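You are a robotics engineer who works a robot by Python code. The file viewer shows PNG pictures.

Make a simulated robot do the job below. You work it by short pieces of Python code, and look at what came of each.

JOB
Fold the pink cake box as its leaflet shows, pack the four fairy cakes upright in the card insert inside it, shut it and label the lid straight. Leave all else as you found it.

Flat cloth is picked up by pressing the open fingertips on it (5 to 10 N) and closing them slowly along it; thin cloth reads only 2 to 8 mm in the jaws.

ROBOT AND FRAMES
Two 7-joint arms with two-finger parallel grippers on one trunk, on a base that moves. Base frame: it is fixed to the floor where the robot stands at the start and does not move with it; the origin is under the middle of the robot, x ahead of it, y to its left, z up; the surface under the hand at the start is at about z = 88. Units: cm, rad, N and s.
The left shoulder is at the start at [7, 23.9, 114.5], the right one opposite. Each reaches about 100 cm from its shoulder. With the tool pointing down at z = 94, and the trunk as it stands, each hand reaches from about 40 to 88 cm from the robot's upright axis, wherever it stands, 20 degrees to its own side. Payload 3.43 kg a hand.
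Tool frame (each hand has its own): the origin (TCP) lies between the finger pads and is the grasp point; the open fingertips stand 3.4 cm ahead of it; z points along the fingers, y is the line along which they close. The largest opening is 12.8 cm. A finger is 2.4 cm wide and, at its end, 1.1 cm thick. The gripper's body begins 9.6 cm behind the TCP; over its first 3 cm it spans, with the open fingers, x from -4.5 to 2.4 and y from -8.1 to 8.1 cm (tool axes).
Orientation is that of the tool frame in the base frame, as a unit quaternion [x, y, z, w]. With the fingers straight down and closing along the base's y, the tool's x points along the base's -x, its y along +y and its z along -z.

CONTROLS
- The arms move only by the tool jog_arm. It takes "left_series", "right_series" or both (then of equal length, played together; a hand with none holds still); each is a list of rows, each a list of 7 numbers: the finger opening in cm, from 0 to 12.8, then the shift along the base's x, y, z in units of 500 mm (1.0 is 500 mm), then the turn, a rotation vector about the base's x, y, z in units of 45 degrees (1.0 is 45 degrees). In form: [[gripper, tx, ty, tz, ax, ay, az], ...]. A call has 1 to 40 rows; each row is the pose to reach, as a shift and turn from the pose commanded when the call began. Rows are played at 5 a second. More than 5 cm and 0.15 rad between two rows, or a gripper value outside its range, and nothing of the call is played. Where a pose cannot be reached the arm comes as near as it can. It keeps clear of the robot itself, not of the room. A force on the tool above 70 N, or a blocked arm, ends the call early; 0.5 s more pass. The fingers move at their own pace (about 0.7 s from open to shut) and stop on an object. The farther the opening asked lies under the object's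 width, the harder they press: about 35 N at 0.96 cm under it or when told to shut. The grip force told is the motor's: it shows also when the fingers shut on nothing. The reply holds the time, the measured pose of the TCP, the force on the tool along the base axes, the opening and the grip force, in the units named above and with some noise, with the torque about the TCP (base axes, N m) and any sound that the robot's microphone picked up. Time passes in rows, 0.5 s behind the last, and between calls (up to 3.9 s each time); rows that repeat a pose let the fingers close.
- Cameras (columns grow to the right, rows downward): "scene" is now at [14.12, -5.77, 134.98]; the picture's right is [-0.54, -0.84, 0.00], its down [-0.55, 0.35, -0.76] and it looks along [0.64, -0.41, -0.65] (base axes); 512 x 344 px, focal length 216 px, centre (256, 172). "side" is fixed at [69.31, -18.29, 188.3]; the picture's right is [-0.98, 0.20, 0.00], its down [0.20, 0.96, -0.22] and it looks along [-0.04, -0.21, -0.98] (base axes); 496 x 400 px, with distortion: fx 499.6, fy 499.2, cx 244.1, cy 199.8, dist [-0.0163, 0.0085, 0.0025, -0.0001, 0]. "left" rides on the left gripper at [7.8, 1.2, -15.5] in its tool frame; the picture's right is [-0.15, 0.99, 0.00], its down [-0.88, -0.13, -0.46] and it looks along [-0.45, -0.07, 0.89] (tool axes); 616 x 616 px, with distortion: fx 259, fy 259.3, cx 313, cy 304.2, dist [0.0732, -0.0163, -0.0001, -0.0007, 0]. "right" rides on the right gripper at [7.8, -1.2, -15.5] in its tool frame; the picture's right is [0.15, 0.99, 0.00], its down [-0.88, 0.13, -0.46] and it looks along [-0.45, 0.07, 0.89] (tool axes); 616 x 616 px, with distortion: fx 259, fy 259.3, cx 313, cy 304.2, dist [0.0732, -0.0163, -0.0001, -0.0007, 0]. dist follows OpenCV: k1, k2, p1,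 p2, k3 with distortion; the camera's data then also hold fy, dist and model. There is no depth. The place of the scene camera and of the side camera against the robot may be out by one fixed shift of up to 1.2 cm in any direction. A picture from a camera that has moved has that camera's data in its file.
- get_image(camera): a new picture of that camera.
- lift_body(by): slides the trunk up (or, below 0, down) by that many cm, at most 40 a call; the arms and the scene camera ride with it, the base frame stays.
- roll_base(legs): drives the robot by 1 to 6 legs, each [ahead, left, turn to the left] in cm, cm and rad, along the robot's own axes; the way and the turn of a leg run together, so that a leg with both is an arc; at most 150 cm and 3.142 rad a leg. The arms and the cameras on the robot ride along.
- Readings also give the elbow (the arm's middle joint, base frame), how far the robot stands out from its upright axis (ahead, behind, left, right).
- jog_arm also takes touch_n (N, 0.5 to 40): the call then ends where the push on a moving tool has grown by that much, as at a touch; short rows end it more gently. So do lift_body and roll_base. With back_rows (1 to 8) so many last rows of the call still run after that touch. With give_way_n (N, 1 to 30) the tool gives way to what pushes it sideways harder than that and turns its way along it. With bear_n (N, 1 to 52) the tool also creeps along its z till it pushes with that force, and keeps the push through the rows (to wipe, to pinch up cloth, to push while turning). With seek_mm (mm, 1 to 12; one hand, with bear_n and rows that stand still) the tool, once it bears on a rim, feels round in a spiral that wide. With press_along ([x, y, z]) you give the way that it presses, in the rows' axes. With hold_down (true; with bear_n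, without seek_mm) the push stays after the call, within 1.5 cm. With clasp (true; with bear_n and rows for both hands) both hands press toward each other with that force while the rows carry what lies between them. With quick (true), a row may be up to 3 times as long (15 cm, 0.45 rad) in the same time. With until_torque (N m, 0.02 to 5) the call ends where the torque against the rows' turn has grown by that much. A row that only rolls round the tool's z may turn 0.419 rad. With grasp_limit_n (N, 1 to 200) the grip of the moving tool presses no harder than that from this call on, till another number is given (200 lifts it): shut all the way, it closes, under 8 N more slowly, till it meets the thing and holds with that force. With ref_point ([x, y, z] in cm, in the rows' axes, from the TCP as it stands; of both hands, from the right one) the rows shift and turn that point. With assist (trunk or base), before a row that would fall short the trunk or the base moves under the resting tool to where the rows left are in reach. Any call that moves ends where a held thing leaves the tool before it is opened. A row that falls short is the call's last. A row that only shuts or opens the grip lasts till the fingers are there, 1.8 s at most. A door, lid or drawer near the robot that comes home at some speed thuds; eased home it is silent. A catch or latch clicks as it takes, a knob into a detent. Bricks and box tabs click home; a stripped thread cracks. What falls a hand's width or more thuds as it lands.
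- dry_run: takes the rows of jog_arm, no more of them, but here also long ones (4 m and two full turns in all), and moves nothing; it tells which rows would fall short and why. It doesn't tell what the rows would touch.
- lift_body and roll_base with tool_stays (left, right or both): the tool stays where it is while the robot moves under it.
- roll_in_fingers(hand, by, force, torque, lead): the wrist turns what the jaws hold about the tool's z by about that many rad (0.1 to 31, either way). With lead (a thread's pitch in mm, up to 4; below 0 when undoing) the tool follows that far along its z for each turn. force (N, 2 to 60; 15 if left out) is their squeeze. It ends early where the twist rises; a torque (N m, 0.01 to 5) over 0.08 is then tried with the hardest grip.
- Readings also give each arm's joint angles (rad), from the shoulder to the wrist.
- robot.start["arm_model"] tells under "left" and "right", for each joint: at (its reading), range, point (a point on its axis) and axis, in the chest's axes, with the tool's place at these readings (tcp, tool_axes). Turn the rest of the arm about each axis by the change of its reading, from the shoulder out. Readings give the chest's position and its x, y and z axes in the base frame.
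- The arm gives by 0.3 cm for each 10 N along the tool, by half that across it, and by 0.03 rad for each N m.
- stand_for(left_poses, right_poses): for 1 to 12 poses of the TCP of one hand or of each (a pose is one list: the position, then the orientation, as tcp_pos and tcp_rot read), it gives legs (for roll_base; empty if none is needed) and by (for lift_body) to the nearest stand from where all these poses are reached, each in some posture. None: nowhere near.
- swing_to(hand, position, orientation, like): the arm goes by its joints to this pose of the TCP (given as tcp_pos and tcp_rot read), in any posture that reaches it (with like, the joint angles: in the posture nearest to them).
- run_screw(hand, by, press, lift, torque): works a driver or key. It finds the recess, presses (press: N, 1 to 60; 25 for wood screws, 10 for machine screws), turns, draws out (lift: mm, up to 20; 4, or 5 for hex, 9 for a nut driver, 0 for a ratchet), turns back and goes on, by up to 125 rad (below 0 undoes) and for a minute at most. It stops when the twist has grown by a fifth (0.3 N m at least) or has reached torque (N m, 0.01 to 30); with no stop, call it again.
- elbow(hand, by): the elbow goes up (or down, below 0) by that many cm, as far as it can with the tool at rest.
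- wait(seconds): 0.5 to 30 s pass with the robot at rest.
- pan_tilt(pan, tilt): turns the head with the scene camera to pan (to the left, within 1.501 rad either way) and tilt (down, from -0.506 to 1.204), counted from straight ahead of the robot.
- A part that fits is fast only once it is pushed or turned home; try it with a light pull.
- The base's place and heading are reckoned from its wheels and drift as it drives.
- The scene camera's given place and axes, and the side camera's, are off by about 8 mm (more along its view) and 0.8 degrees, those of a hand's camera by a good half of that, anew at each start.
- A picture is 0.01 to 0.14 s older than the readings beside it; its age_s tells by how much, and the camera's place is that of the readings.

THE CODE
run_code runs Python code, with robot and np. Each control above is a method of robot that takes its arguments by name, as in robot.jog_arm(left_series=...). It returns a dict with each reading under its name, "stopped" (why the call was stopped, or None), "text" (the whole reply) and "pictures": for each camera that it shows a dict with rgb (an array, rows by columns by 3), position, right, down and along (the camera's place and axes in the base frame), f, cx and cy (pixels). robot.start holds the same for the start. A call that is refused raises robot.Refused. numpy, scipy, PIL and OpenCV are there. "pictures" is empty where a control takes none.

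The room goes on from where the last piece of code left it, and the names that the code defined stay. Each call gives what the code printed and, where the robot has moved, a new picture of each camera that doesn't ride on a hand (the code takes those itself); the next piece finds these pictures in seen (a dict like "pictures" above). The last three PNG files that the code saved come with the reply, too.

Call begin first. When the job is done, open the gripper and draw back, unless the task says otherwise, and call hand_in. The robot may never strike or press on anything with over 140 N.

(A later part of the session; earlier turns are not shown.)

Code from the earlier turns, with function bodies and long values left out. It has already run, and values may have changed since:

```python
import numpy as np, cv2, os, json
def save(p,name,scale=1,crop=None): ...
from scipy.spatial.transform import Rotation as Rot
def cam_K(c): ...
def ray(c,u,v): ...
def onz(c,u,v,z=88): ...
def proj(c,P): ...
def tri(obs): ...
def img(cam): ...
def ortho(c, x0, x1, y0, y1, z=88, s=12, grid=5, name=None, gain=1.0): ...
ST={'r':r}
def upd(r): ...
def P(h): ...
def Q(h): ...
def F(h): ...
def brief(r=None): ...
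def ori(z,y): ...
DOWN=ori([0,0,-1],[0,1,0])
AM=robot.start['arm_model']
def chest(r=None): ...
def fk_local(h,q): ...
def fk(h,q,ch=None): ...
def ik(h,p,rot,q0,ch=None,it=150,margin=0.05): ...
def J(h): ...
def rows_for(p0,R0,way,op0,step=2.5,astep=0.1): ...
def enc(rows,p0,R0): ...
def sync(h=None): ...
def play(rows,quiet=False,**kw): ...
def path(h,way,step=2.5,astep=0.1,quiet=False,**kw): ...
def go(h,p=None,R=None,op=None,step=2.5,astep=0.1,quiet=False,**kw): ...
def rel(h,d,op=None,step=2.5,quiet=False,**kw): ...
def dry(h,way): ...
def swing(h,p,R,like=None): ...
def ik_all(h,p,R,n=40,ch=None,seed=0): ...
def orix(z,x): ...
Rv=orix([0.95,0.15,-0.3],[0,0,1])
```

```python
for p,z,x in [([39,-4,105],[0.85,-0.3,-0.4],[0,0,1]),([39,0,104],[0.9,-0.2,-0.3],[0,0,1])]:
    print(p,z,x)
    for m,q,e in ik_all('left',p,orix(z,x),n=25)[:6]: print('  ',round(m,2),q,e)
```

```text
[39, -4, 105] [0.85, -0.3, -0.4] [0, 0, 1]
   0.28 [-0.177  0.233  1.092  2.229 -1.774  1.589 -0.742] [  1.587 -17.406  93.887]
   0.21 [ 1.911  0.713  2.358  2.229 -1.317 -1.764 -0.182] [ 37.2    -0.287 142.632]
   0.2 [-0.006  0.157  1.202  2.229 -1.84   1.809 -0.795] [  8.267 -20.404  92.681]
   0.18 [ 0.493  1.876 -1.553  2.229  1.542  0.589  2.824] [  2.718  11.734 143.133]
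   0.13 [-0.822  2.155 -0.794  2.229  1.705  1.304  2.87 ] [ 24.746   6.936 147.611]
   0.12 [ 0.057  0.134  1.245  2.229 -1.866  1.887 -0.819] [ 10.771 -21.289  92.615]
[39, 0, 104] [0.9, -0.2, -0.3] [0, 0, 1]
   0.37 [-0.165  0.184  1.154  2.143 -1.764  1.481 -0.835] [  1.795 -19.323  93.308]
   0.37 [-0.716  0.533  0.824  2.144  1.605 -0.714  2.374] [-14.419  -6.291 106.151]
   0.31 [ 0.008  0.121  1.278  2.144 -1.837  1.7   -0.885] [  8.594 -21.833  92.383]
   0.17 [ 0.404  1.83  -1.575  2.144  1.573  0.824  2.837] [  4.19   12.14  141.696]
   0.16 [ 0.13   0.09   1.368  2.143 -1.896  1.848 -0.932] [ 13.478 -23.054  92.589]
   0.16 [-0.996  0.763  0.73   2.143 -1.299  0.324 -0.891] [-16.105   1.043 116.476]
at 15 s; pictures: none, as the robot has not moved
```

```python
sync()
Rv=orix([0.85,-0.3,-0.4],[0,0,1])
like=[0.493,1.876,-1.553,2.229,1.542,0.589,2.824]
q,e=ik('left',[42,4,128],Rv,like); print(q,e,fk('left',q)[2][3])
# joint-space interpolation check
q0=J('left')
for s in np.linspace(0,1,9):
    p,R,pts,_=fk('left',q0+(q-q0)*s); print(p,pts[3],pts[5])
```

```text
[ 1.552  2.111 -1.472  2.121  2.191 -0.58   2.513] 8.048283991610396e-05 [-11.952   8.276 135.196]
[ 61.705 -60.805 132.982] [ 49.552 -32.794 142.08 ] [ 61.685 -60.826 156.583]
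[ 66.054 -51.508 131.84 ] [ 48.958 -21.598 140.998] [ 65.371 -47.58  155.101]
[ 68.098 -41.727 130.584] [ 45.477 -10.978 139.638] [ 65.989 -34.356 152.905]
[ 67.879 -31.982 129.346] [ 39.335  -1.658 138.2  ] [ 63.644 -21.847 150.235]
[ 65.59  -22.731 128.278] [ 30.952   5.719 136.874] [ 58.601 -10.694 147.337]
[ 61.524 -14.327 127.523] [ 20.903  10.646 135.821] [ 51.278  -1.452 144.443]
[ 56.024  -7.    127.194] [  9.887  12.781 135.161] [ 42.229   5.438 141.754]
[ 49.423  -0.873 127.351] [ -1.326  11.974 134.954] [ 32.112   9.688 139.426]
[ 42.      4.001 127.999] [-11.952   8.276 135.196] [ 21.653  11.182 137.563]
at 15 s; pictures: none, as the robot has not moved
```

```python
swing('left',[42,4,128],Rv,q)
print(dry('left',[([40,0,116],None),([39,-4,106],None)]))
path('left',[([40,0,116],None),([39,-4,106],None)])
L=img('left'); save(L,'l.png',2)
```

```text
t 21.7 stopped: None
  left p [ 42.26   4.   128.1 ] z [ 0.86 -0.3  -0.41] y [-0.33 -0.94 -0.01] F [-0.4 -0.4  0.2] op 12.81 g 0.1 elb [-12.   8. 136.] q [ 1.52  2.12 -1.46  2.12  2.22 -0.56  2.48]
  right p [ 40.21 -97.63 122.99] z [-0. -0. -1.] y [-0.  1.  0.] F [-0.4 -1.   0.1] op 12.8 g 0.0 elb [  19. -119.  132.] q [ 1.1   1.35 -0.63  2.25 -1.34  2.   -2.24]
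every row is in reach
t 24.4 stopped: None
  left p [ 38.63  -3.91 105.72] z [ 0.86 -0.31 -0.4 ] y [-0.34 -0.94 -0.01] F [ 1.  -0.3  0.4] op 12.81 g 0.0 elb [-13.   7. 128.] q [ 1.76  2.14 -2.3   2.25  2.13 -0.12  2.08]
  right p [ 40.22 -97.65 122.98] z [-0. -0. -1.] y [-0.  1.  0.] F [-0.7 -0.5  0.6] op 12.8 g 0.0 elb [  19. -119.  132.] q [ 1.1   1.35 -0.63  2.25 -1.34  2.   -2.24]
  ! left joints allow a turn about the tool's z of: [5.411, -1.571]
at 24 s; pictures: scene, side, l.png
```

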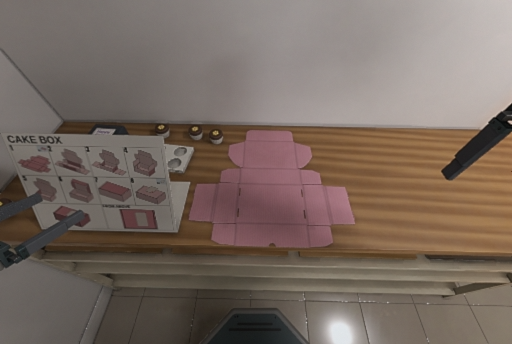

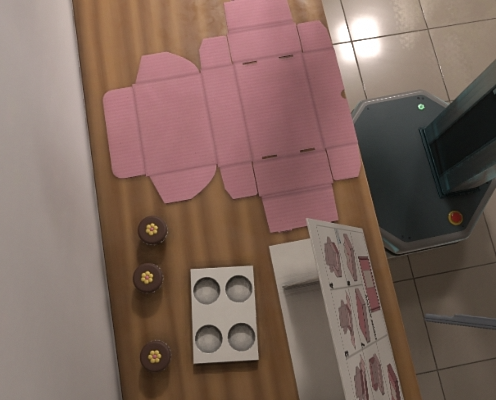

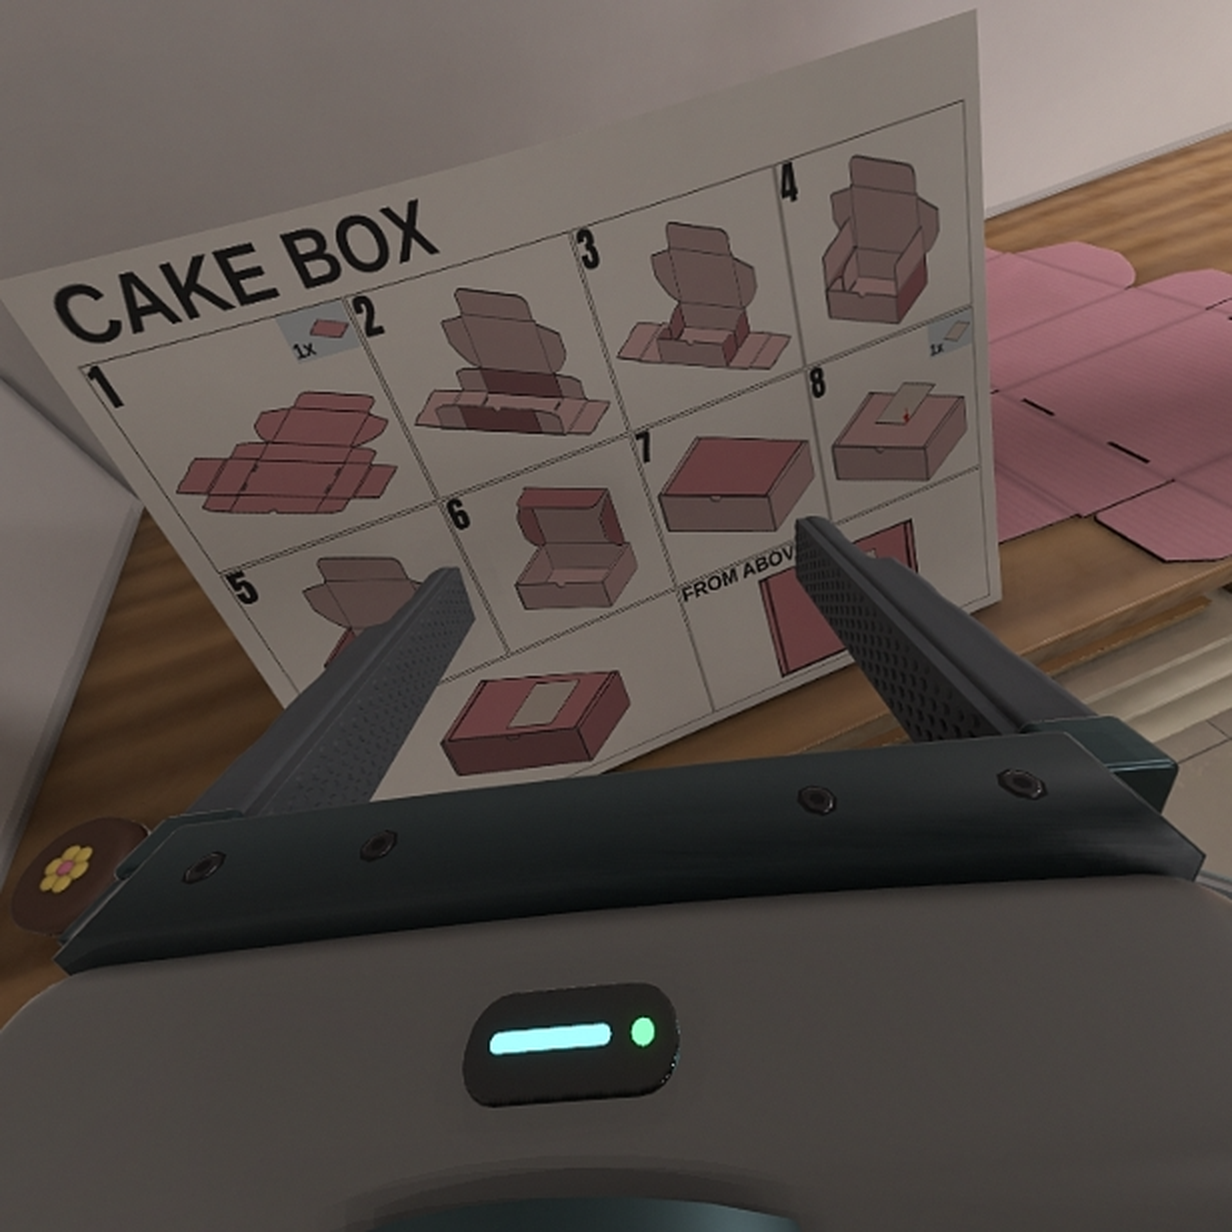

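```python
L1=L
Rv2=orix([0.75,-0.42,-0.55],[0,0,1])
print(dry('left',[([35,-8,97],Rv2)]))
path('left',[([35,-8,97],Rv2)])
L2=img('left'); save(L2,'l.png',2)
def plane_img(c,O,ex,ey,W,H,s=30,gain=1.6):
    a,b=np.meshgrid((np.arange(int(W*s))+.5)/s,(np.arange(int(H*s))+.5)/s)
    Pp=np.array(O)+a.reshape(-1,1)*np.array(ex)+b.reshape(-1,1)*np.array(ey)
    uv=np.nan_to_num(proj(c,Pp),nan=-10).reshape(a.shape+(2,)).astype(np.float32)
    return np.clip(cv2.remap(c['rgb'],uv[...,0],uv[...,1],cv2.INTER_CUBIC)*gain,0,255).astype(np.uint8)
ey=np.array([-14.5,0,-26.3]); ey/=np.linalg.norm(ey)
save(plane_img(L1,[57,14,114.4],[0,-1,0],ey,46,31,s=32),'p1.png')
save(plane_img(L2,[57,14,114.4],[0,-1,0],ey,46,31,s=32),'p2.png')
```

```text
every row is in reach
t 26.0 stopped: None
  left p [34.65 -7.86 96.81] z [ 0.73 -0.41 -0.54] y [-0.49 -0.87  0.01] F [-0.2 -0.2  0.1] op 12.81 g 0.1 elb [-11.   8. 126.] q [ 1.85  2.11 -2.53  2.19  2.04 -0.22  1.99]
  right p [ 40.2  -97.67 122.98] z [-0. -0. -1.] y [-0.  1.  0.] F [0.  0.3 0.7] op 12.8 g 0.0 elb [  19. -119.  132.] q [ 1.1   1.35 -0.63  2.25 -1.34  2.   -2.24]
  ! left joints allow a turn about the tool's z of: [5.236, -1.745]
at 26 s; pictures: scene, side, l.png, p1.png, p2.png
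```

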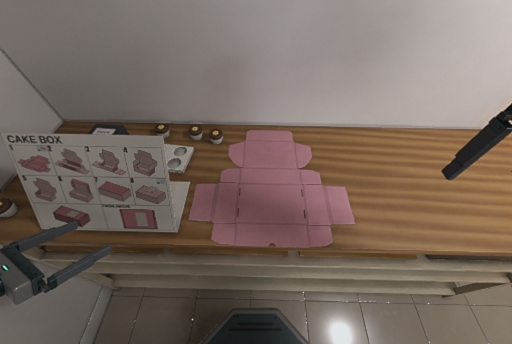

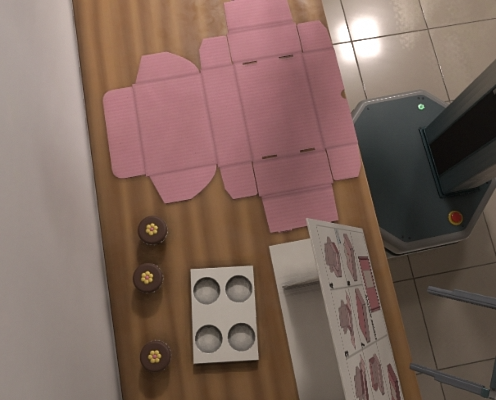

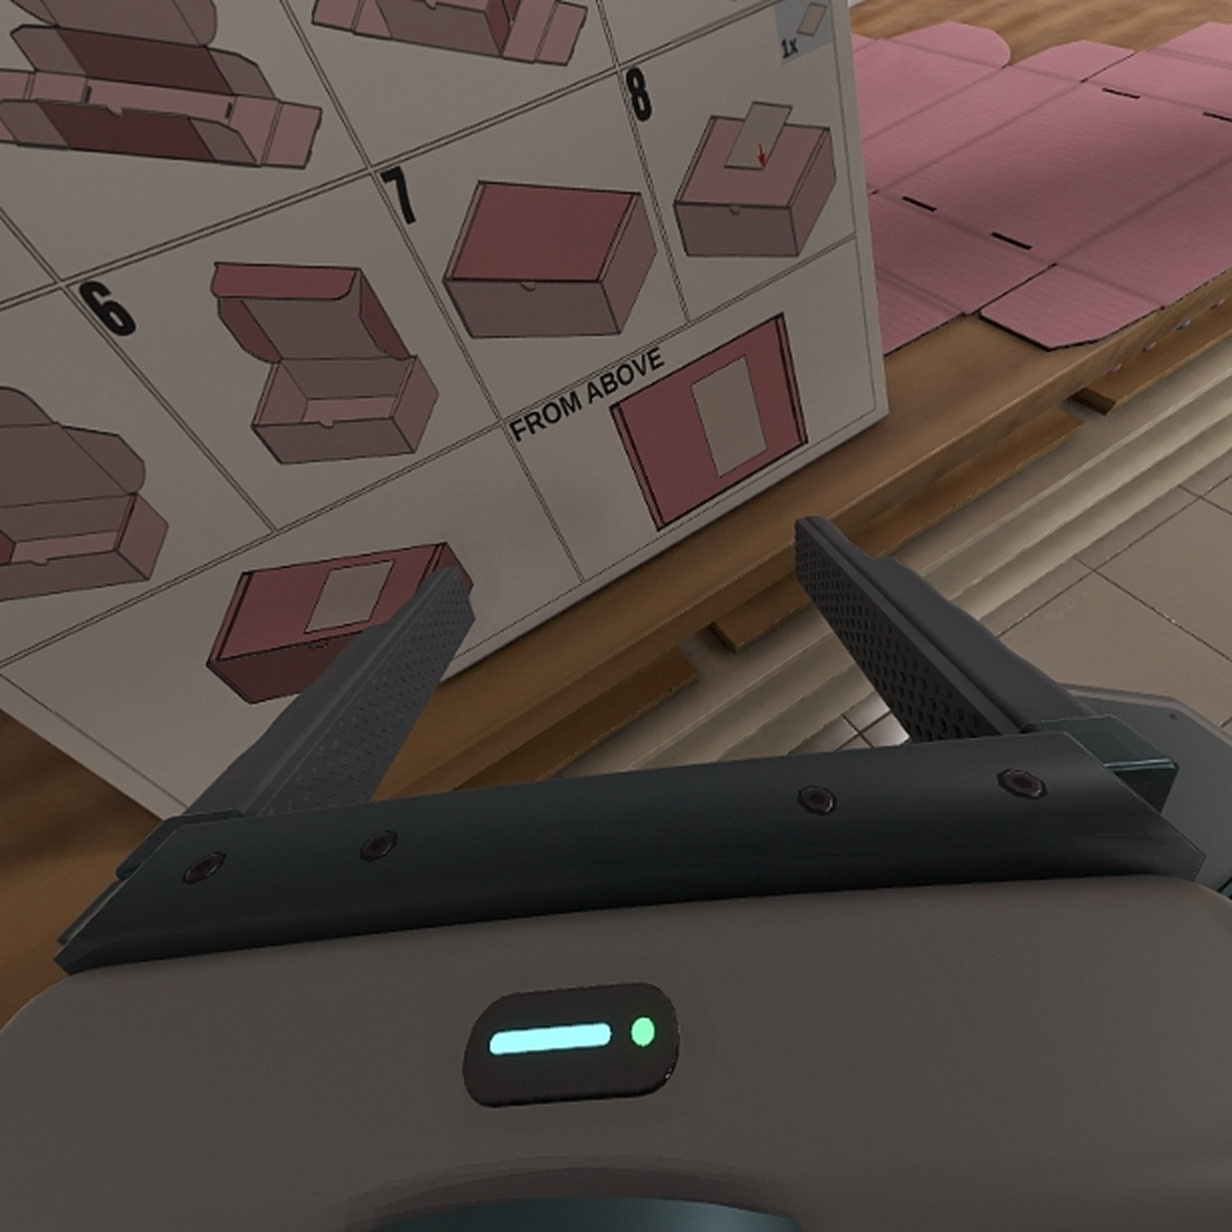

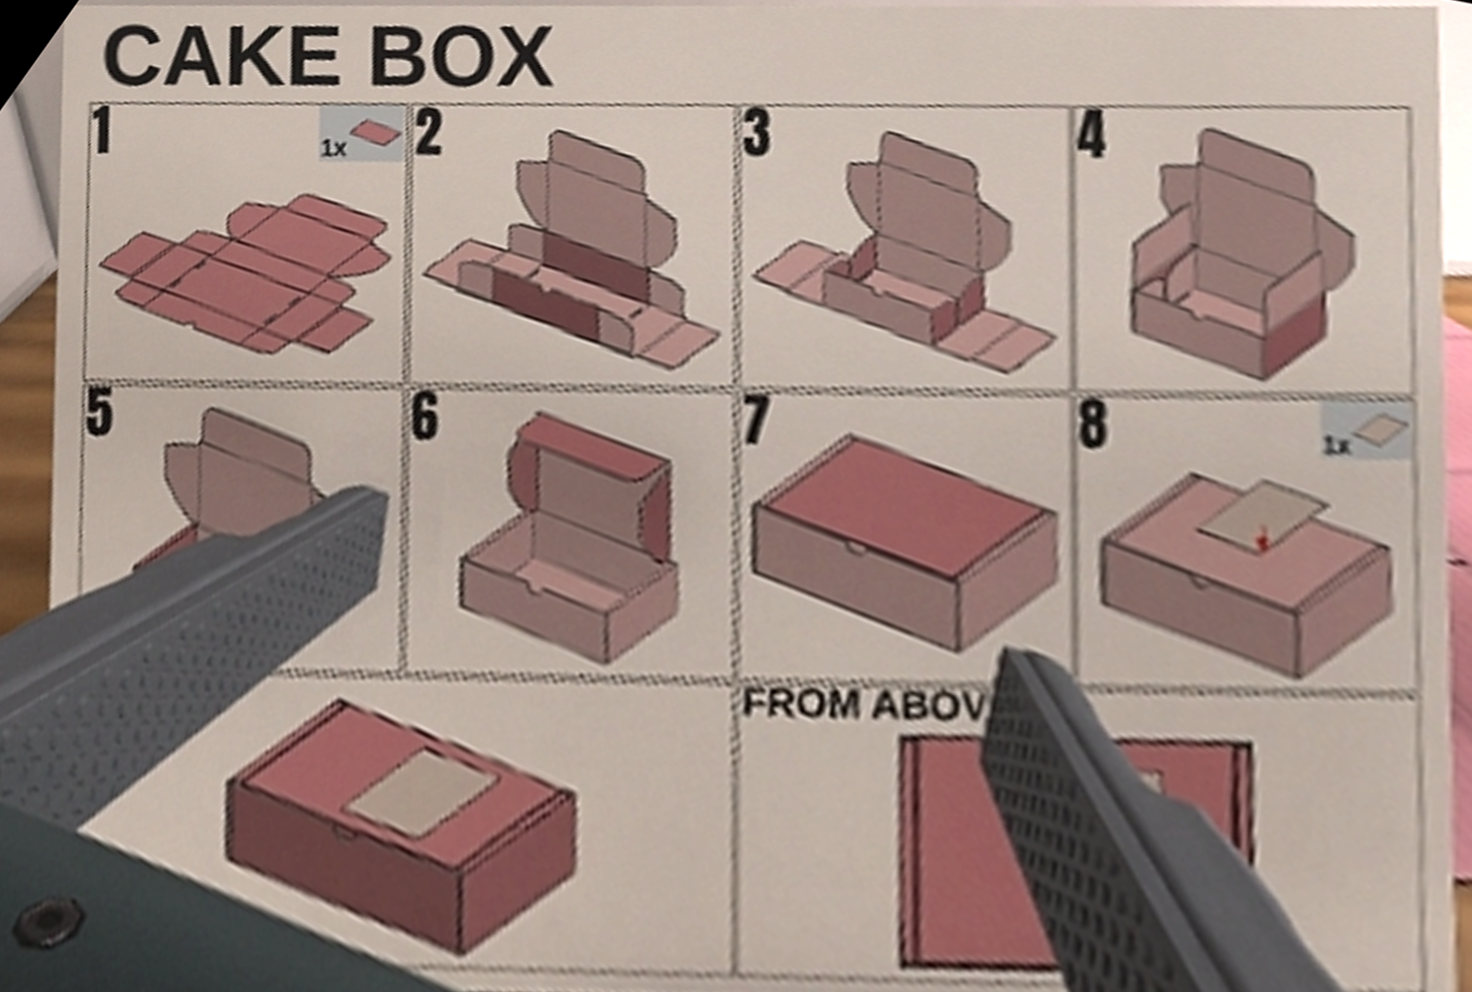

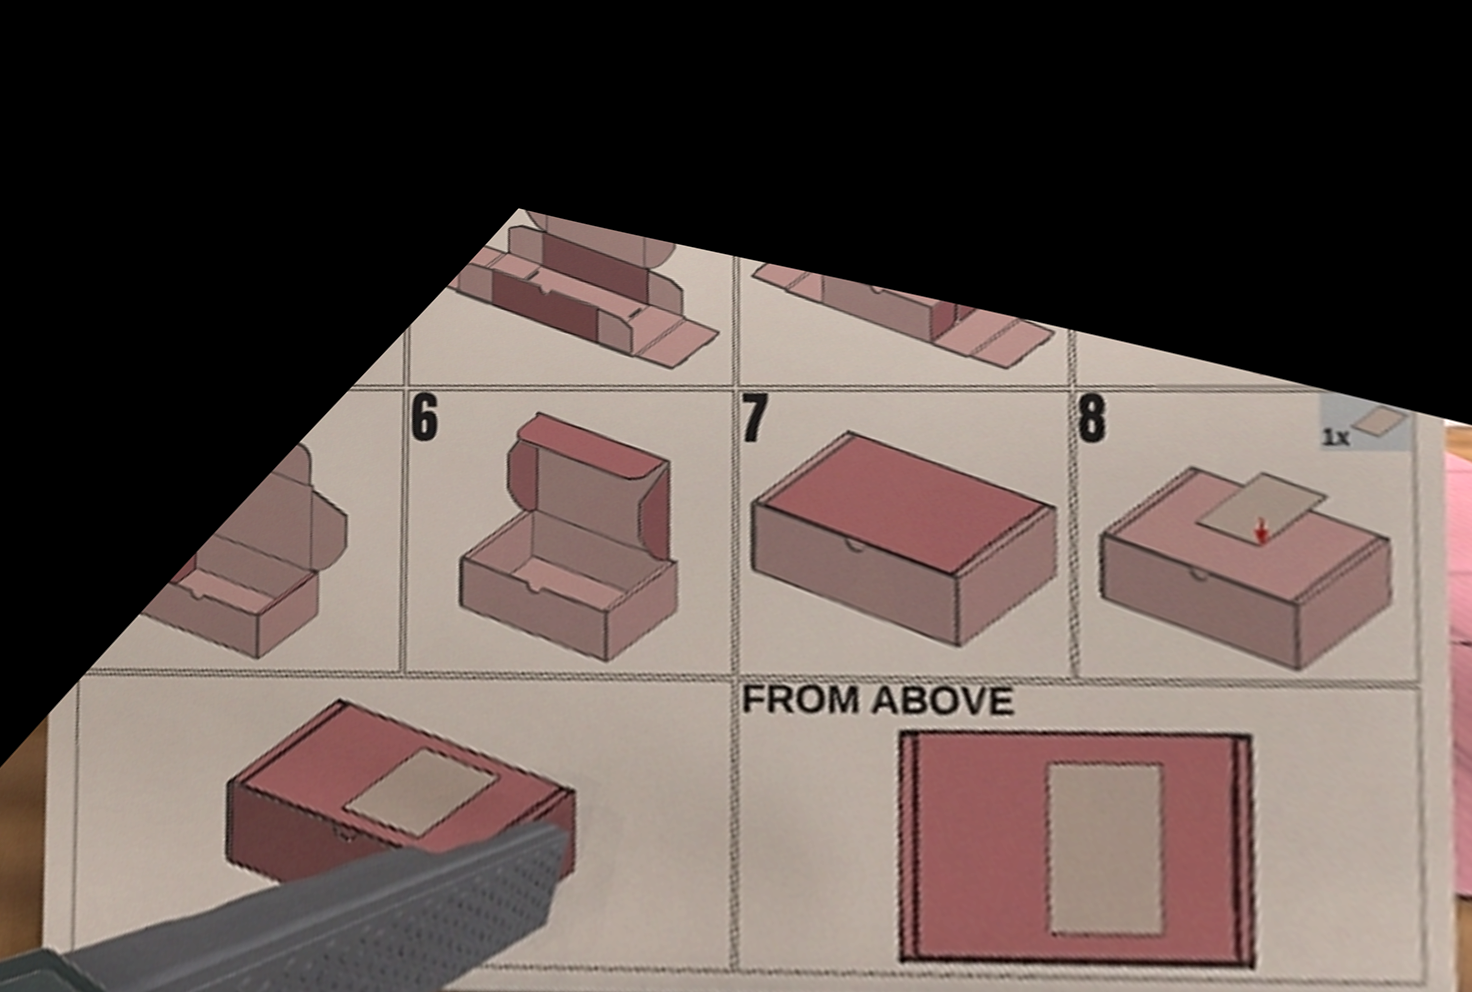

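```python
path('left',[([37,-3,112],Rv),([42,4,128],Rv)],quiet=True)
q,e=ik('left',[68,-50,112],DOWN,[1.193,0.6,-1.367,1.814,1.241,-1.711,1.386]); print(q,e,fk('left',q)[2][3])
q2,e=ik('left',[62,-50,126],DOWN,[1.717,0.005,-1.15,1.243,1.578,-1.9,1.269]); print(q2,e)
swing('left',[62,-50,126],DOWN,q2)
go('left',[66,-57,108])
L=img('left'); save(L,'l.png',1.5)
ortho(L,35,95,-92,-28,z=88.2,s=18,name='o.png',gain=1.3)
```

```text
[ 1.432  0.243 -1.295  1.348  1.383 -1.777  1.065] 0.00015264494111410753 [ 49.164 -22.635 129.295]
[ 1.605  0.269 -1.198  1.514  1.585 -1.957  1.252] 1.6591144609285583e-05
t 36.2 stopped: None
  left p [ 62.05 -49.95 125.88] z [-0.01  0.   -1.  ] y [0. 1. 0.] F [0.2 0.1 1. ] op 12.81 g 0.0 elb [ 49. -19. 141.] q [ 1.7   0.31 -1.35  1.54  1.7  -1.83  1.26]
  right p [ 40.13 -97.72 122.78] z [-0.  0. -1.] y [-0.  1.  0.] F [-0.6 -0.1  0.1] op 12.8 g 0.0 elb [  19. -119.  132.] q [ 1.09  1.35 -0.61  2.25 -1.33  2.01 -2.23]
t 38.2 stopped: None
  left p [ 65.89 -56.81 108.16] z [-0.  0. -1.] y [0. 1. 0.] F [0.3 0.1 0.1] op 12.81 g 0.1 elb [ 50. -26. 132.] q [ 1.52  0.16 -1.56  1.36  1.52 -1.57  1.2 ]
  right p [ 40.17 -97.76 122.75] z [-0.  0. -1.] y [-0.  1.  0.] F [-0.1 -0.5  0.1] op 12.8 g 0.1 elb [  19. -119.  132.] q [ 1.09  1.35 -0.61  2.26 -1.33  2.01 -2.23]
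  ! left joints allow a turn about the tool's z of: [4.189, -1.745]
at 38 s; pictures: scene, side, l.png, o.png
```

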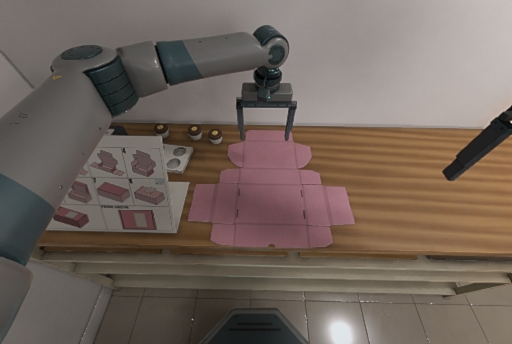

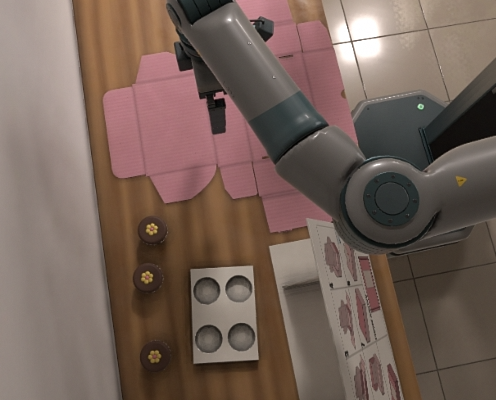

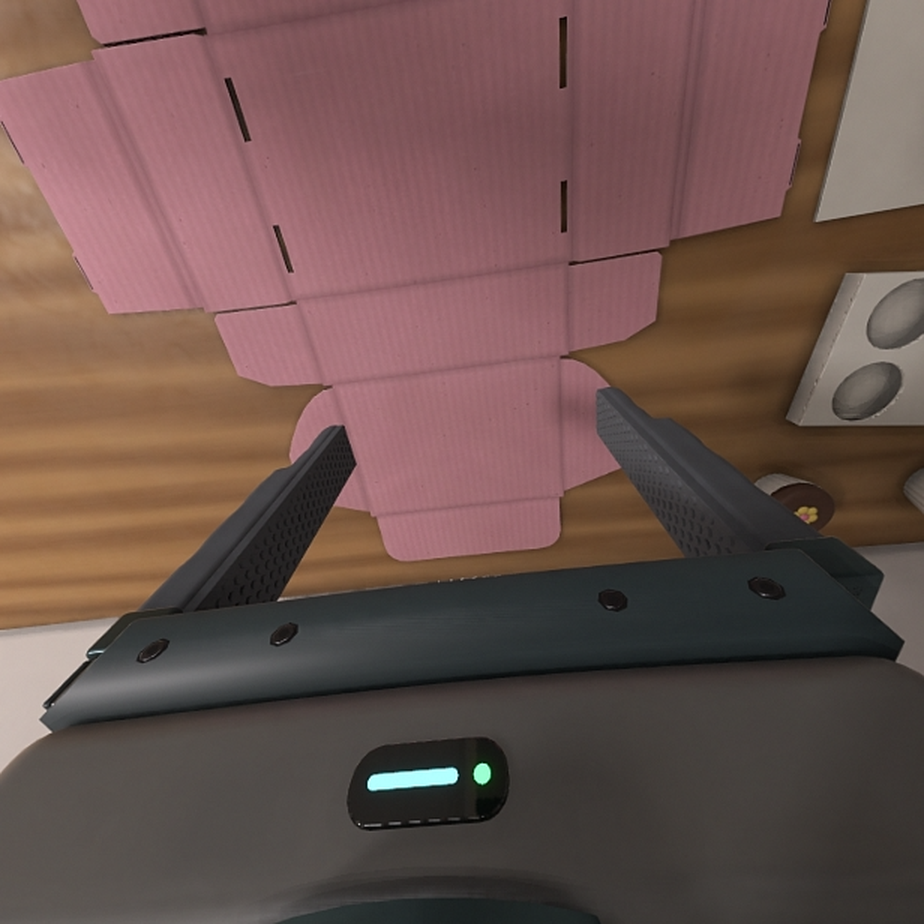

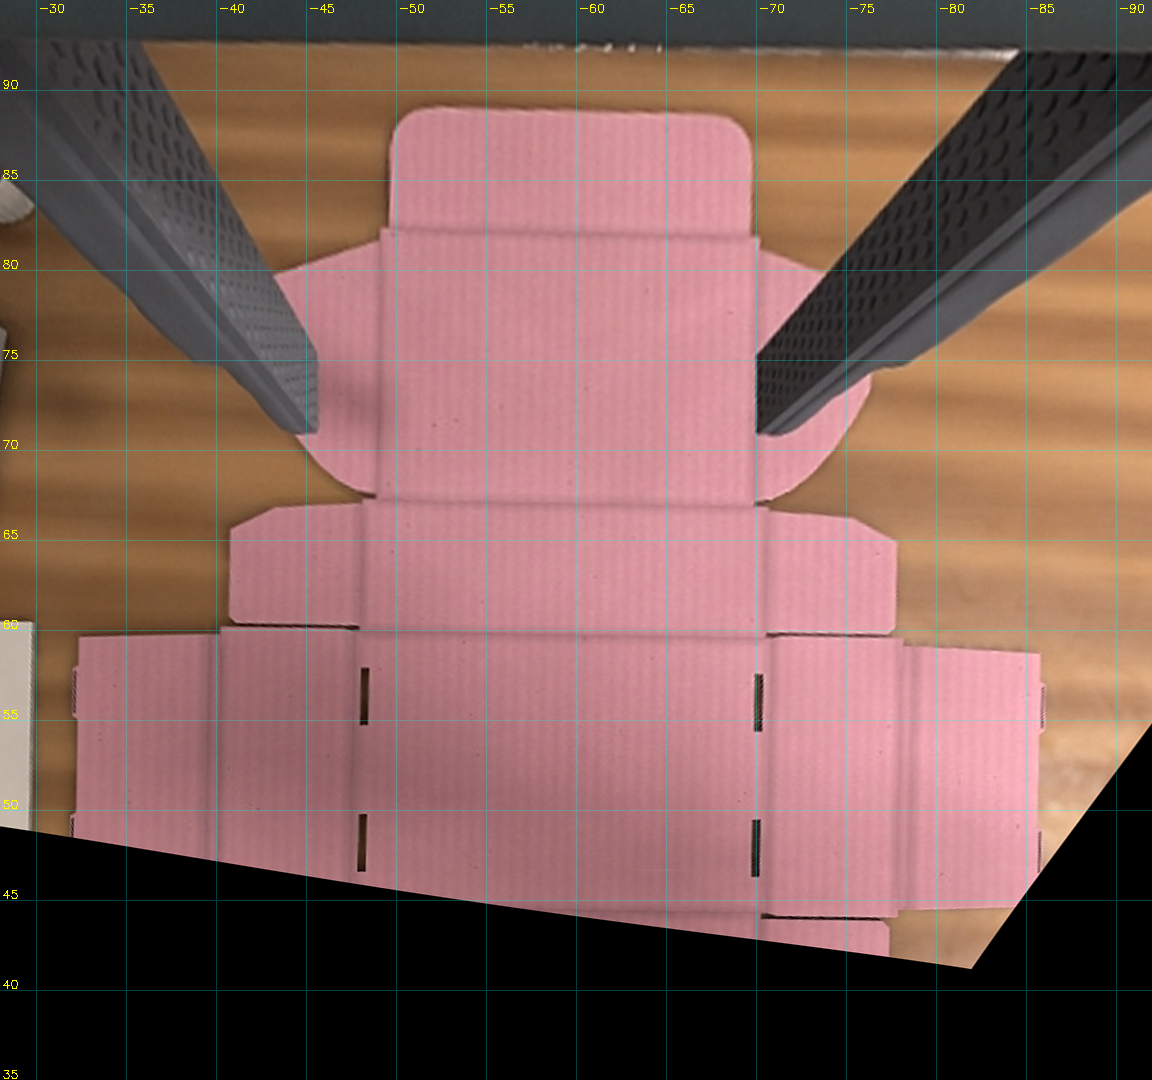

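```python
def yaw(a): return Rot.from_euler('z',a,degrees=True)
def rotv(ax,a): ax=np.array(ax,float); return Rot.from_rotvec(ax/np.linalg.norm(ax)*np.radians(a))
CAL={'left':[],'right':[]}
def shot(h):
    r=upd(robot.wait(seconds=0.5)); c=img(h); c['tp']=P(h); c['tR']=Q(h); return c
poses=[([60,-57,104],DOWN),([58,-60,112],DOWN),([56,-54,104],yaw(45)*DOWN),([53,-53,104],yaw(90)*DOWN),([57,-63,104],yaw(-45)*DOWN),([54,-62,103],rotv([1,0,0],-20)*yaw(-80)*DOWN),([56,-58,100],rotv([0,1,0],-20)*DOWN)]
for p,R in poses:
    t=dry('left',[(p,R)])
    if 'every' not in t: print(p,t); continue
    go('left',p,R,quiet=True); CAL['left'].append(shot('left')); print(p,P('left'),ST['r']['left_elbow'],ST['r']['stopped'])
go('left',[55,-42,120],DOWN)
q,e=ik('right',[55,-75,112],DOWN,J('right')); print(q,e)
print(dry('right',[([55,-75,112],DOWN)]))
```

```text
[60, -57, 104] [ 59.94 -56.79 104.11] [49.59, -24.35, 129.67] None
[58, -60, 112] [ 57.86 -59.9  112.25] [50.65, -26.76, 134.85] None
[56, -54, 104] [ 55.81 -53.97 104.21] [48.8, -20.85, 129.09] None
[53, -53, 104] [ 52.85 -53.01 104.02] [45.12, -22.03, 116.48] None
[57, -63, 104] [ 56.83 -63.01 104.03] [49.36, -29.63, 126.97] None
[54, -62, 103] [ 53.82 -62.02 103.23] [47.39, -20.17, 123.11] None
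[56, -58, 100] [ 55.92 -58.02 100.01] [46.6, -24.2, 118.39] None
t 62.0 stopped: None
  left p [ 55.06 -42.05 120.16] z [ 0. -0. -1.] y [ 0.  1. -0.] F [ 0.3  0.1 -0.1] op 12.81 g 0.2 elb [ 46. -10. 137.] q [ 1.63  0.56 -1.39  1.93  1.69 -1.75  1.38]
  right p [ 40.14 -97.72 122.78] z [-0.  0. -1.] y [-0.  1.  0.] F [ 0.2 -0.1 -0.7] op 12.8 g 0.0 elb [  19. -119.  131.] q [ 1.08  1.35 -0.61  2.25 -1.33  2.01 -2.24]
  ! left joints allow a turn about the tool's z of: [4.363, -1.571]
[ 1.219  0.701 -1.058  1.994 -1.709  1.929 -1.941] 3.814353426605909e-05
every row is in reach
at 62 s; pictures: scene, side
```

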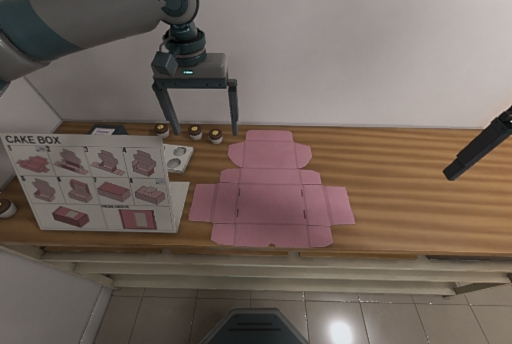

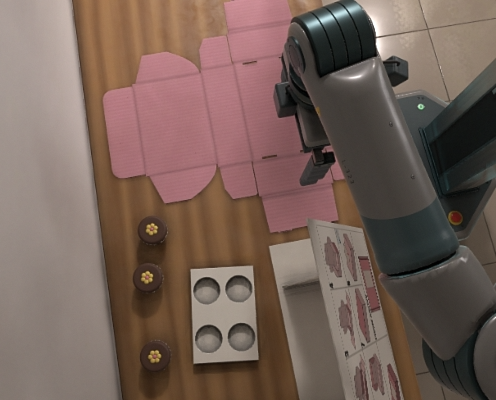

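```python
go('left',[50,-36,128],DOWN,quiet=True)
go('right',[55,-75,112],DOWN,quiet=True)
poses=[([60,-61,104],DOWN),([58,-60,112],DOWN),([56,-64,104],yaw(-45)*DOWN),([53,-65,104],yaw(-90)*DOWN),([57,-59,104],yaw(45)*DOWN),([54,-60,103],rotv([1,0,0],20)*yaw(70)*DOWN),([56,-60,100],rotv([0,1,0],-20)*DOWN)]
for p,R in poses:
    t=dry('right',[(p,R)])
    if 'every' not in t: print(p,t); continue
    go('right',p,R,quiet=True); CAL['right'].append(shot('right')); print(p,P('right'),ST['r']['right_elbow'],ST['r']['stopped'])
go('right',[55,-75,106],DOWN)
SL=np.array([[56.3,-48.2],[48.2,-48.1],[56.0,-70.1],[47.9,-70.0]])
def find_slots(c,SL,z=88.2,show=None):
    out=[]
    for k,(x,y) in enumerate(SL):
        s=20; o=ortho(c,x-3,x+3,y-1.8,y+1.8,z=z,s=s,grid=0).astype(float)
        g=o[...,0]; bg=np.median(g); w=np.clip(bg*0.7-g,0,None)
        if show is not None: show.append(o.astype(np.uint8))
        n,lab,st,cen=cv2.connectedComponentsWithStats((w>0).astype(np.uint8))
        best=None
        for i in range(1,n):
            if 52<st[i,3]<72 and st[i,2]<14 and st[i,4]>150: best=i
        if best is None or bg<60: continue
        u=cen[best][0]+.5; v=st[best,1]+st[best,3]/2
        out.append((k,proj(c,[x+3-v/s,y+1.8-u/s,z])[0],(x+3-v/s,y+1.8-u/s)))
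    return out
rowsI=[]
for h in CAL:
    sh=[]
    for c in CAL[h]:
        c['obs']=find_slots(c,SL,show=sh); print(h,[(k,np.round(p,2).tolist()) for k,uv,p in c['obs']])
```

```text
[60, -61, 104] [ 59.9  -60.73 104.23] [46.85, -92.13, 125.36] None
[58, -60, 112] [ 57.9 -59.8 112.4] [48.09, -92.1, 131.06] None
[56, -64, 104] [ 55.89 -63.97 104.25] [45.4, -95.79, 125.43] None
[53, -65, 104] [ 52.82 -64.81 104.18] [44.4, -97.18, 123.69] None
[57, -59, 104] [ 56.83 -59.04 104.2 ] [47.57, -91.9, 127.53] None
[54, -60, 103] [ 53.93 -60.21 103.32] [44.46, -99.78, 133.44] None
[56, -60, 100] [ 55.84 -60.06 100.32] [47.41, -92.96, 129.51] None
t 91.4 stopped: None
  left p [ 49.95 -36.11 128.2 ] z [ 0. -0. -1.] y [ 0.  1. -0.] F [-0.2  0.9  0.3] op 12.81 g 0.1 elb [ 41.  -4. 144.] q [ 1.85  0.71 -1.4   2.05  1.92 -1.78  1.38]
  right p [ 54.78 -75.04 106.16] z [ 0. -0. -1.] y [-0.  1. -0.] F [ 0.7 -0.6  0.2] op 12.8 g 0.1 elb [  40. -105.  134.] q [ 1.61  0.77 -1.73  2.02 -1.61  1.44 -1.9 ]
  ! right joints allow a turn about the tool's z of: [4.887, -1.047]
left [(0, [56.3, -48.23]), (1, [48.18, -48.11]), (2, [55.92, -70.13]), (3, [47.85, -69.97])]
left [(0, [56.45, -48.16]), (1, [48.35, -48.03]), (2, [56.08, -70.05]), (3, [48.0, -69.91])]
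left [(0, [56.3, -48.08]), (1, [48.15, -47.94]), (2, [55.9, -69.98]), (3, [47.82, -69.87])]
left [(0, [56.1, -48.2]), (1, [47.98, -48.06]), (2, [55.8, -70.12]), (3, [47.62, -70.02])]
left [(0, [56.35, -48.42]), (1, [48.25, -48.31]), (2, [55.95, -70.3]), (3, [47.9, -70.15])]
left [(2, [55.98, -70.33]), (3, [47.85, -70.19])]
left [(0, [56.52, -48.11]), (1, [48.32, -48.01]), (2, [56.15, -70.14]), (3, [48.02, -70.01])]
right [(0, [55.65, -48.39]), (1, [47.55, -48.25]), (2, [55.3, -70.24]), (3, [47.22, -70.13])]
right [(0, [55.75, -48.26]), (1, [47.6, -48.13]), (2, [55.45, -70.26]), (3, [47.3, -70.14])]
right [(0, [55.75, -48.14]), (1, [47.6, -48.02]), (2, [55.45, -70.05]), (3, [47.32, -69.95])]
right [(0, [56.08, -48.04]), (1, [47.92, -47.92]), (2, [55.7, -70.04]), (3, [47.55, -69.93])]
right [(0, [55.82, -48.6]), (1, [47.7, -48.48]), (2, [55.5, -70.46]), (3, [47.4, -70.35])]
right [(0, [55.85, -48.59]), (1, [47.68, -48.49]), (2, [55.5, -70.52]), (3, [47.35, -70.41])]
right [(0, [55.75, -48.31]), (1, [47.65, -48.16]), (2, [55.42, -70.18]), (3, [47.3, -70.05])]
at 91 s; pictures: scene, side
```

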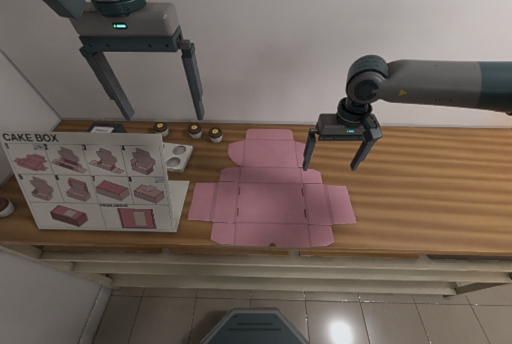

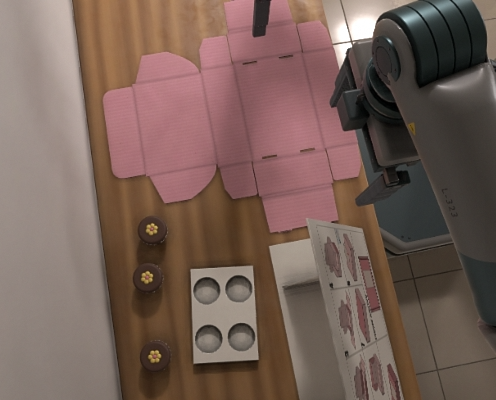

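```python
from scipy.optimize import least_squares
def corr(c,x):
    R=np.stack([c['right'],c['down'],c['along']],1); U,_,Vt=np.linalg.svd(R); R=U@Vt
    R2=R@Rot.from_rotvec(x[3:6]).as_matrix(); d=dict(c)
    d['position']=np.array(c['position'])+R@x[:3]; d['right'],d['down'],d['along']=R2.T; return d
def res(x):
    pts=np.c_[x[12:20].reshape(4,2),np.full(4,x[20])]; out=[]
    for i,h in enumerate(('left','right')):
        for c in CAL[h]:
            d=corr(c,x[6*i:6*i+6])
            for k,uv,_ in c['obs']: out+=list(proj(d,pts[k])[0]-uv)
        out+=list(x[6*i:6*i+3]/0.4*0.5)+list(x[6*i+3:6*i+6]/0.008*0.5)
    return np.array(out)
s=least_squares(res,np.r_[np.zeros(12),SL.ravel(),88.2]); print(s.x, np.sqrt(np.mean(s.fun**2)))
CC={'left':s.x[:6],'right':s.x[6:12]}
def himg(h):
    return corr(img(h),CC[h])
go('right',[70,-86,96],DOWN,op=0,quiet=True)
go('right',[70,-86,93],quiet=True)
r=go('right',[70,-86,90],step=0.25,touch_n=3)
print(r['text'])
```

```text
[  0.02   -0.17   -0.314  -0.003  -0.004  -0.006  -0.314   0.57    0.14    0.006   0.008   0.001  56.048 -48.381  47.943 -48.275  55.795 -70.221  47.704 -70.127  88.479] 0.6917491685306233
t 97.8 stopped: stopped in row 10 (right hand): the force on the tool changed by as much as was asked; the commanded pose now lies on the row's line, as far along as the tool got
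  left p [ 49.97 -36.11 128.18] z [ 0. -0. -1.] y [ 0.  1. -0.] F [ 0.2  0.2 -0.4] op 12.81 g 0.0 elb [ 40.  -5. 144.] q [ 1.87  0.71 -1.4   2.04  1.94 -1.79  1.38]
  right p [ 69.9  -86.09  91.4 ] z [ 0.  0. -1.] y [-0.01  1.    0.  ] F [-0.9 -0.4 -0.1] op 0.0 g 26.9 elb [  42. -103.  126.] q [ 1.4   0.69 -1.78  1.31 -1.62  1.24 -2.5 ]
  ! right joints allow a turn about the tool's z of: [5.411, -0.349]
  ! stopped in row 10 (right hand): the force on the tool changed by as much as was asked; the commanded pose now lies on the row's line, as far along as the tool got
time: 97.8
left_tcp_pos: [49.97, -36.11, 128.18]
left_tcp_rot: [0.001, 1.0, -0.001, 0.001]
left_wrist_force: [0.2, 0.2, -0.4]
left_moment: [0.03, 0.02, 0.01]
left_opening: 12.81
left_grasp_force: 0.0
left_joint angles: [1.868, 0.71, -1.396, 2.035, 1.936, -1.787, 1.379]
left_elbow: [40.21, -4.68, 143.7]
right_tcp_pos: [69.9, -86.09, 91.4]
right_tcp_rot: [-0.003, 1.0, 0.0, 0.0]
right_wrist_force: [-0.9, -0.4, -0.1]
right_moment: [0.01, 0.05, 0.02]
right_opening: 0.0
right_grasp_force: 26.9
right_joint angles: [1.405, 0.686, -1.775, 1.312, -1.621, 1.239, -2.498]
right_elbow: [42.22, -102.77, 126.33]
right joints allow a turn about the tool's z of: [5.411, -0.349]
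trunk travel left (down, up): [-80.8, 13.2]
robot x, y, heading: [0.2, -54.12, 0.001]
stands out: [75.0, 29.9, 56.8, 56.6]
chest position: [1.01, -54.05, 132.83]
chest axes: [[1.0, 0.0018, -0.0043], [-0.0018, 1.0, 0.0002], [0.0043, -0.0002, 1.0]]
head pan, tilt: [-0.002, 0.901]
stopped in row 10 (right hand): the force on the tool changed by as much as was asked; the commanded pose now lies on the row's line, as far along as the tool got
at 98 s; pictures: scene, side
```

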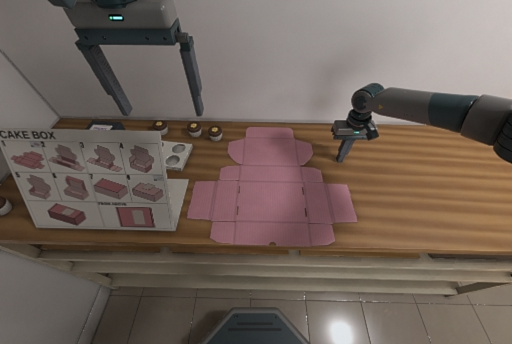

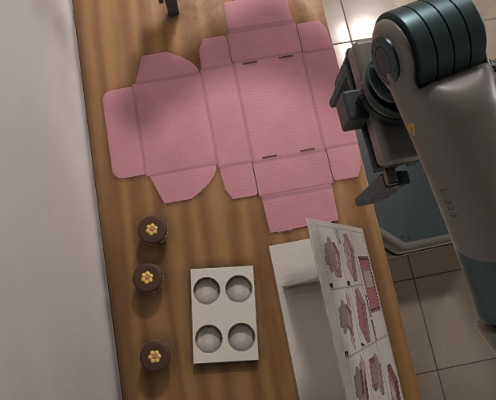

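```python
def res2(x): return res(np.r_[x,88.2])
s=least_squares(res2,np.r_[np.zeros(12),SL.ravel()]); print(s.x, np.sqrt(np.mean(s.fun**2)))
CC={'left':s.x[:6],'right':s.x[6:12]}
go('right',[68,-88,100],quiet=True)
Rl=orix([0,0.9,-0.42],[0,0,1])
way=[([56,-92,100],yaw(90)*DOWN),([53,-90,94],Rl)]
print(dry('right',way))
Rl=orix([0,0.9,-0.42],[0,0,-1]);
way2=[([56,-92,104],yaw(-90)*DOWN),([53,-90,101],Rl)]
print(dry('right',way2))
print((yaw(90)*DOWN).as_matrix())
```

```text
[  0.002  -0.44   -0.332  -0.009  -0.004  -0.003  -0.302   0.292   0.102  -0.001   0.006   0.003  56.088 -48.303  47.933 -48.188  55.768 -70.292  47.633 -70.166] 0.7305806733089852
right hand would fall short: row 1, 2 (row 1: joint 7 at its end (1 is at the shoulder); short by 7.7 cm and 0.96 rad; another posture of the arm reaches the last pose; with assist the robot looks for a place from which the rows are in reach)
right hand would fall short: row 2 (row 2: joint 7 at its end (1 is at the shoulder); short by 1.8 cm and 1.239 rad; another posture of the arm reaches the last pose; with assist the robot looks for a place from which the rows are in reach)
[[-0. -1.  0.]
 [-1.  0.  0.]
 [-0.  0. -1.]]
at 100 s; pictures: scene, side
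```

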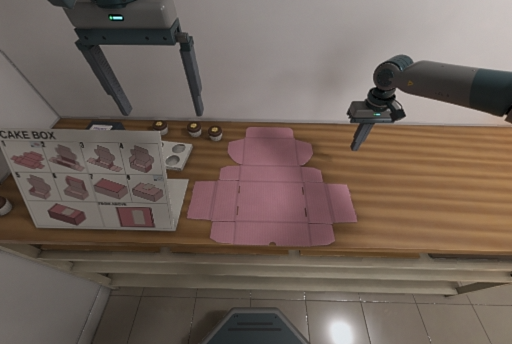

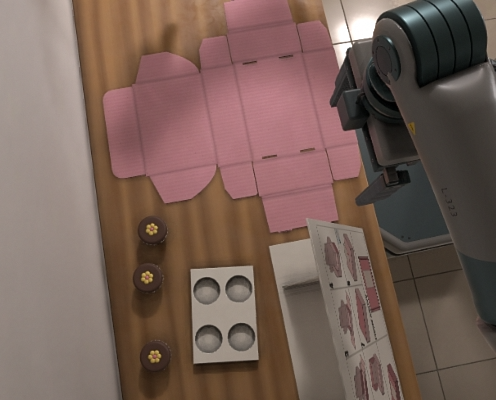

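```python
Rl=orix([0,0.9,-0.42],[0,0,1])
way=[([56,-90,100],yaw(-90)*DOWN,12.8),([53,-88,94],Rl)]
t=dry('right',way); print(t)
if 'every' in t:
    path('right',way)
    R=himg('right'); save(R,'r.png',2.2,(60,60,560,400))
```

```text
every row is in reach
t 106.5 stopped: None
  left p [ 50.02 -36.1  128.09] z [ 0. -0. -1.] y [ 0.  1. -0.] F [ 0.4  0.2 -0.3] op 12.81 g 0.0 elb [ 40.  -5. 144.] q [ 1.87  0.71 -1.4   2.03  1.94 -1.78  1.38]
  right p [ 52.93 -87.89  93.81] z [ 0.    0.91 -0.42] y [ 1.   -0.01 -0.01] F [-0.2  0.5 -1.1] op 12.8 g 0.1 elb [  24. -116.  121.] q [ 0.91  1.16 -1.43  1.46 -0.49  1.08 -1.92]
  ! right joints allow a turn about the tool's z of: [5.411, -1.222]
at 106 s; pictures: scene, side, r.png
```

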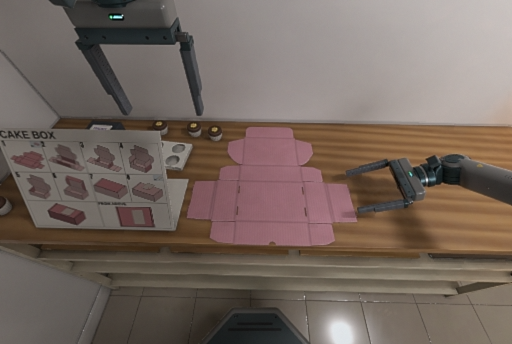

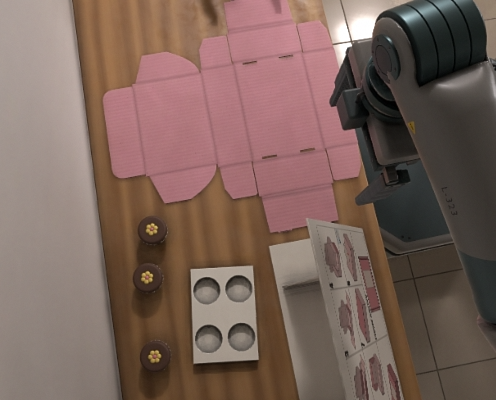

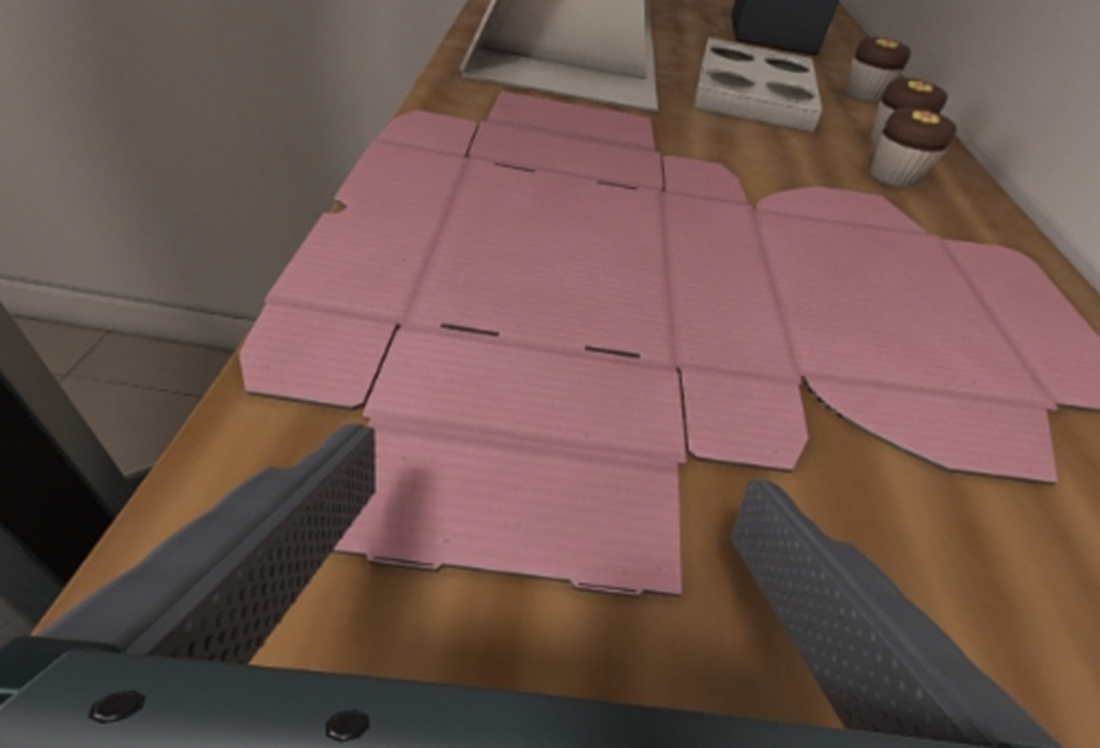

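```python
path('right',[([56,-88,100],yaw(-90)*DOWN),([52,-62,98],DOWN),([51.9,-59.2,93],DOWN)],quiet=True)
r=go('right',[51.9,-59.2,90.5],step=0.25,touch_n=3,quiet=True); print(P('right'),r['stopped'])
r=rel('right',[0,0,-0.25],quiet=True); r=upd(robot.wait(seconds=0.6)); brief()
R=himg('right'); ortho(R,33,62,-90,-30,z=88.1,s=16,name='o.png',gain=1.2)
```

```text
[ 51.82 -59.07  91.73] stopped in row 7 (right hand): the force on the tool changed by as much as was asked; the commanded pose now lies on the row's line, as far along as the tool got
t 116.8 stopped: None
  left p [ 49.9  -35.97 128.08] z [ 0. -0. -1.] y [ 0.  1. -0.] F [0.  0.4 0.2] op 12.81 g 0.0 elb [ 40.  -5. 143.] q [ 1.88  0.71 -1.4   2.02  1.95 -1.79  1.38]
  right p [ 51.8  -59.09  91.71] z [ 0.  0. -1.] y [0.01 1.   0.  ] F [-0.8 -1.9  6.7] op 12.77 g 0.1 elb [ 48. -91. 126.] q [ 1.44  0.38 -1.88  1.89 -1.8   1.27 -1.58]
at 117 s; pictures: scene, side, o.png
```

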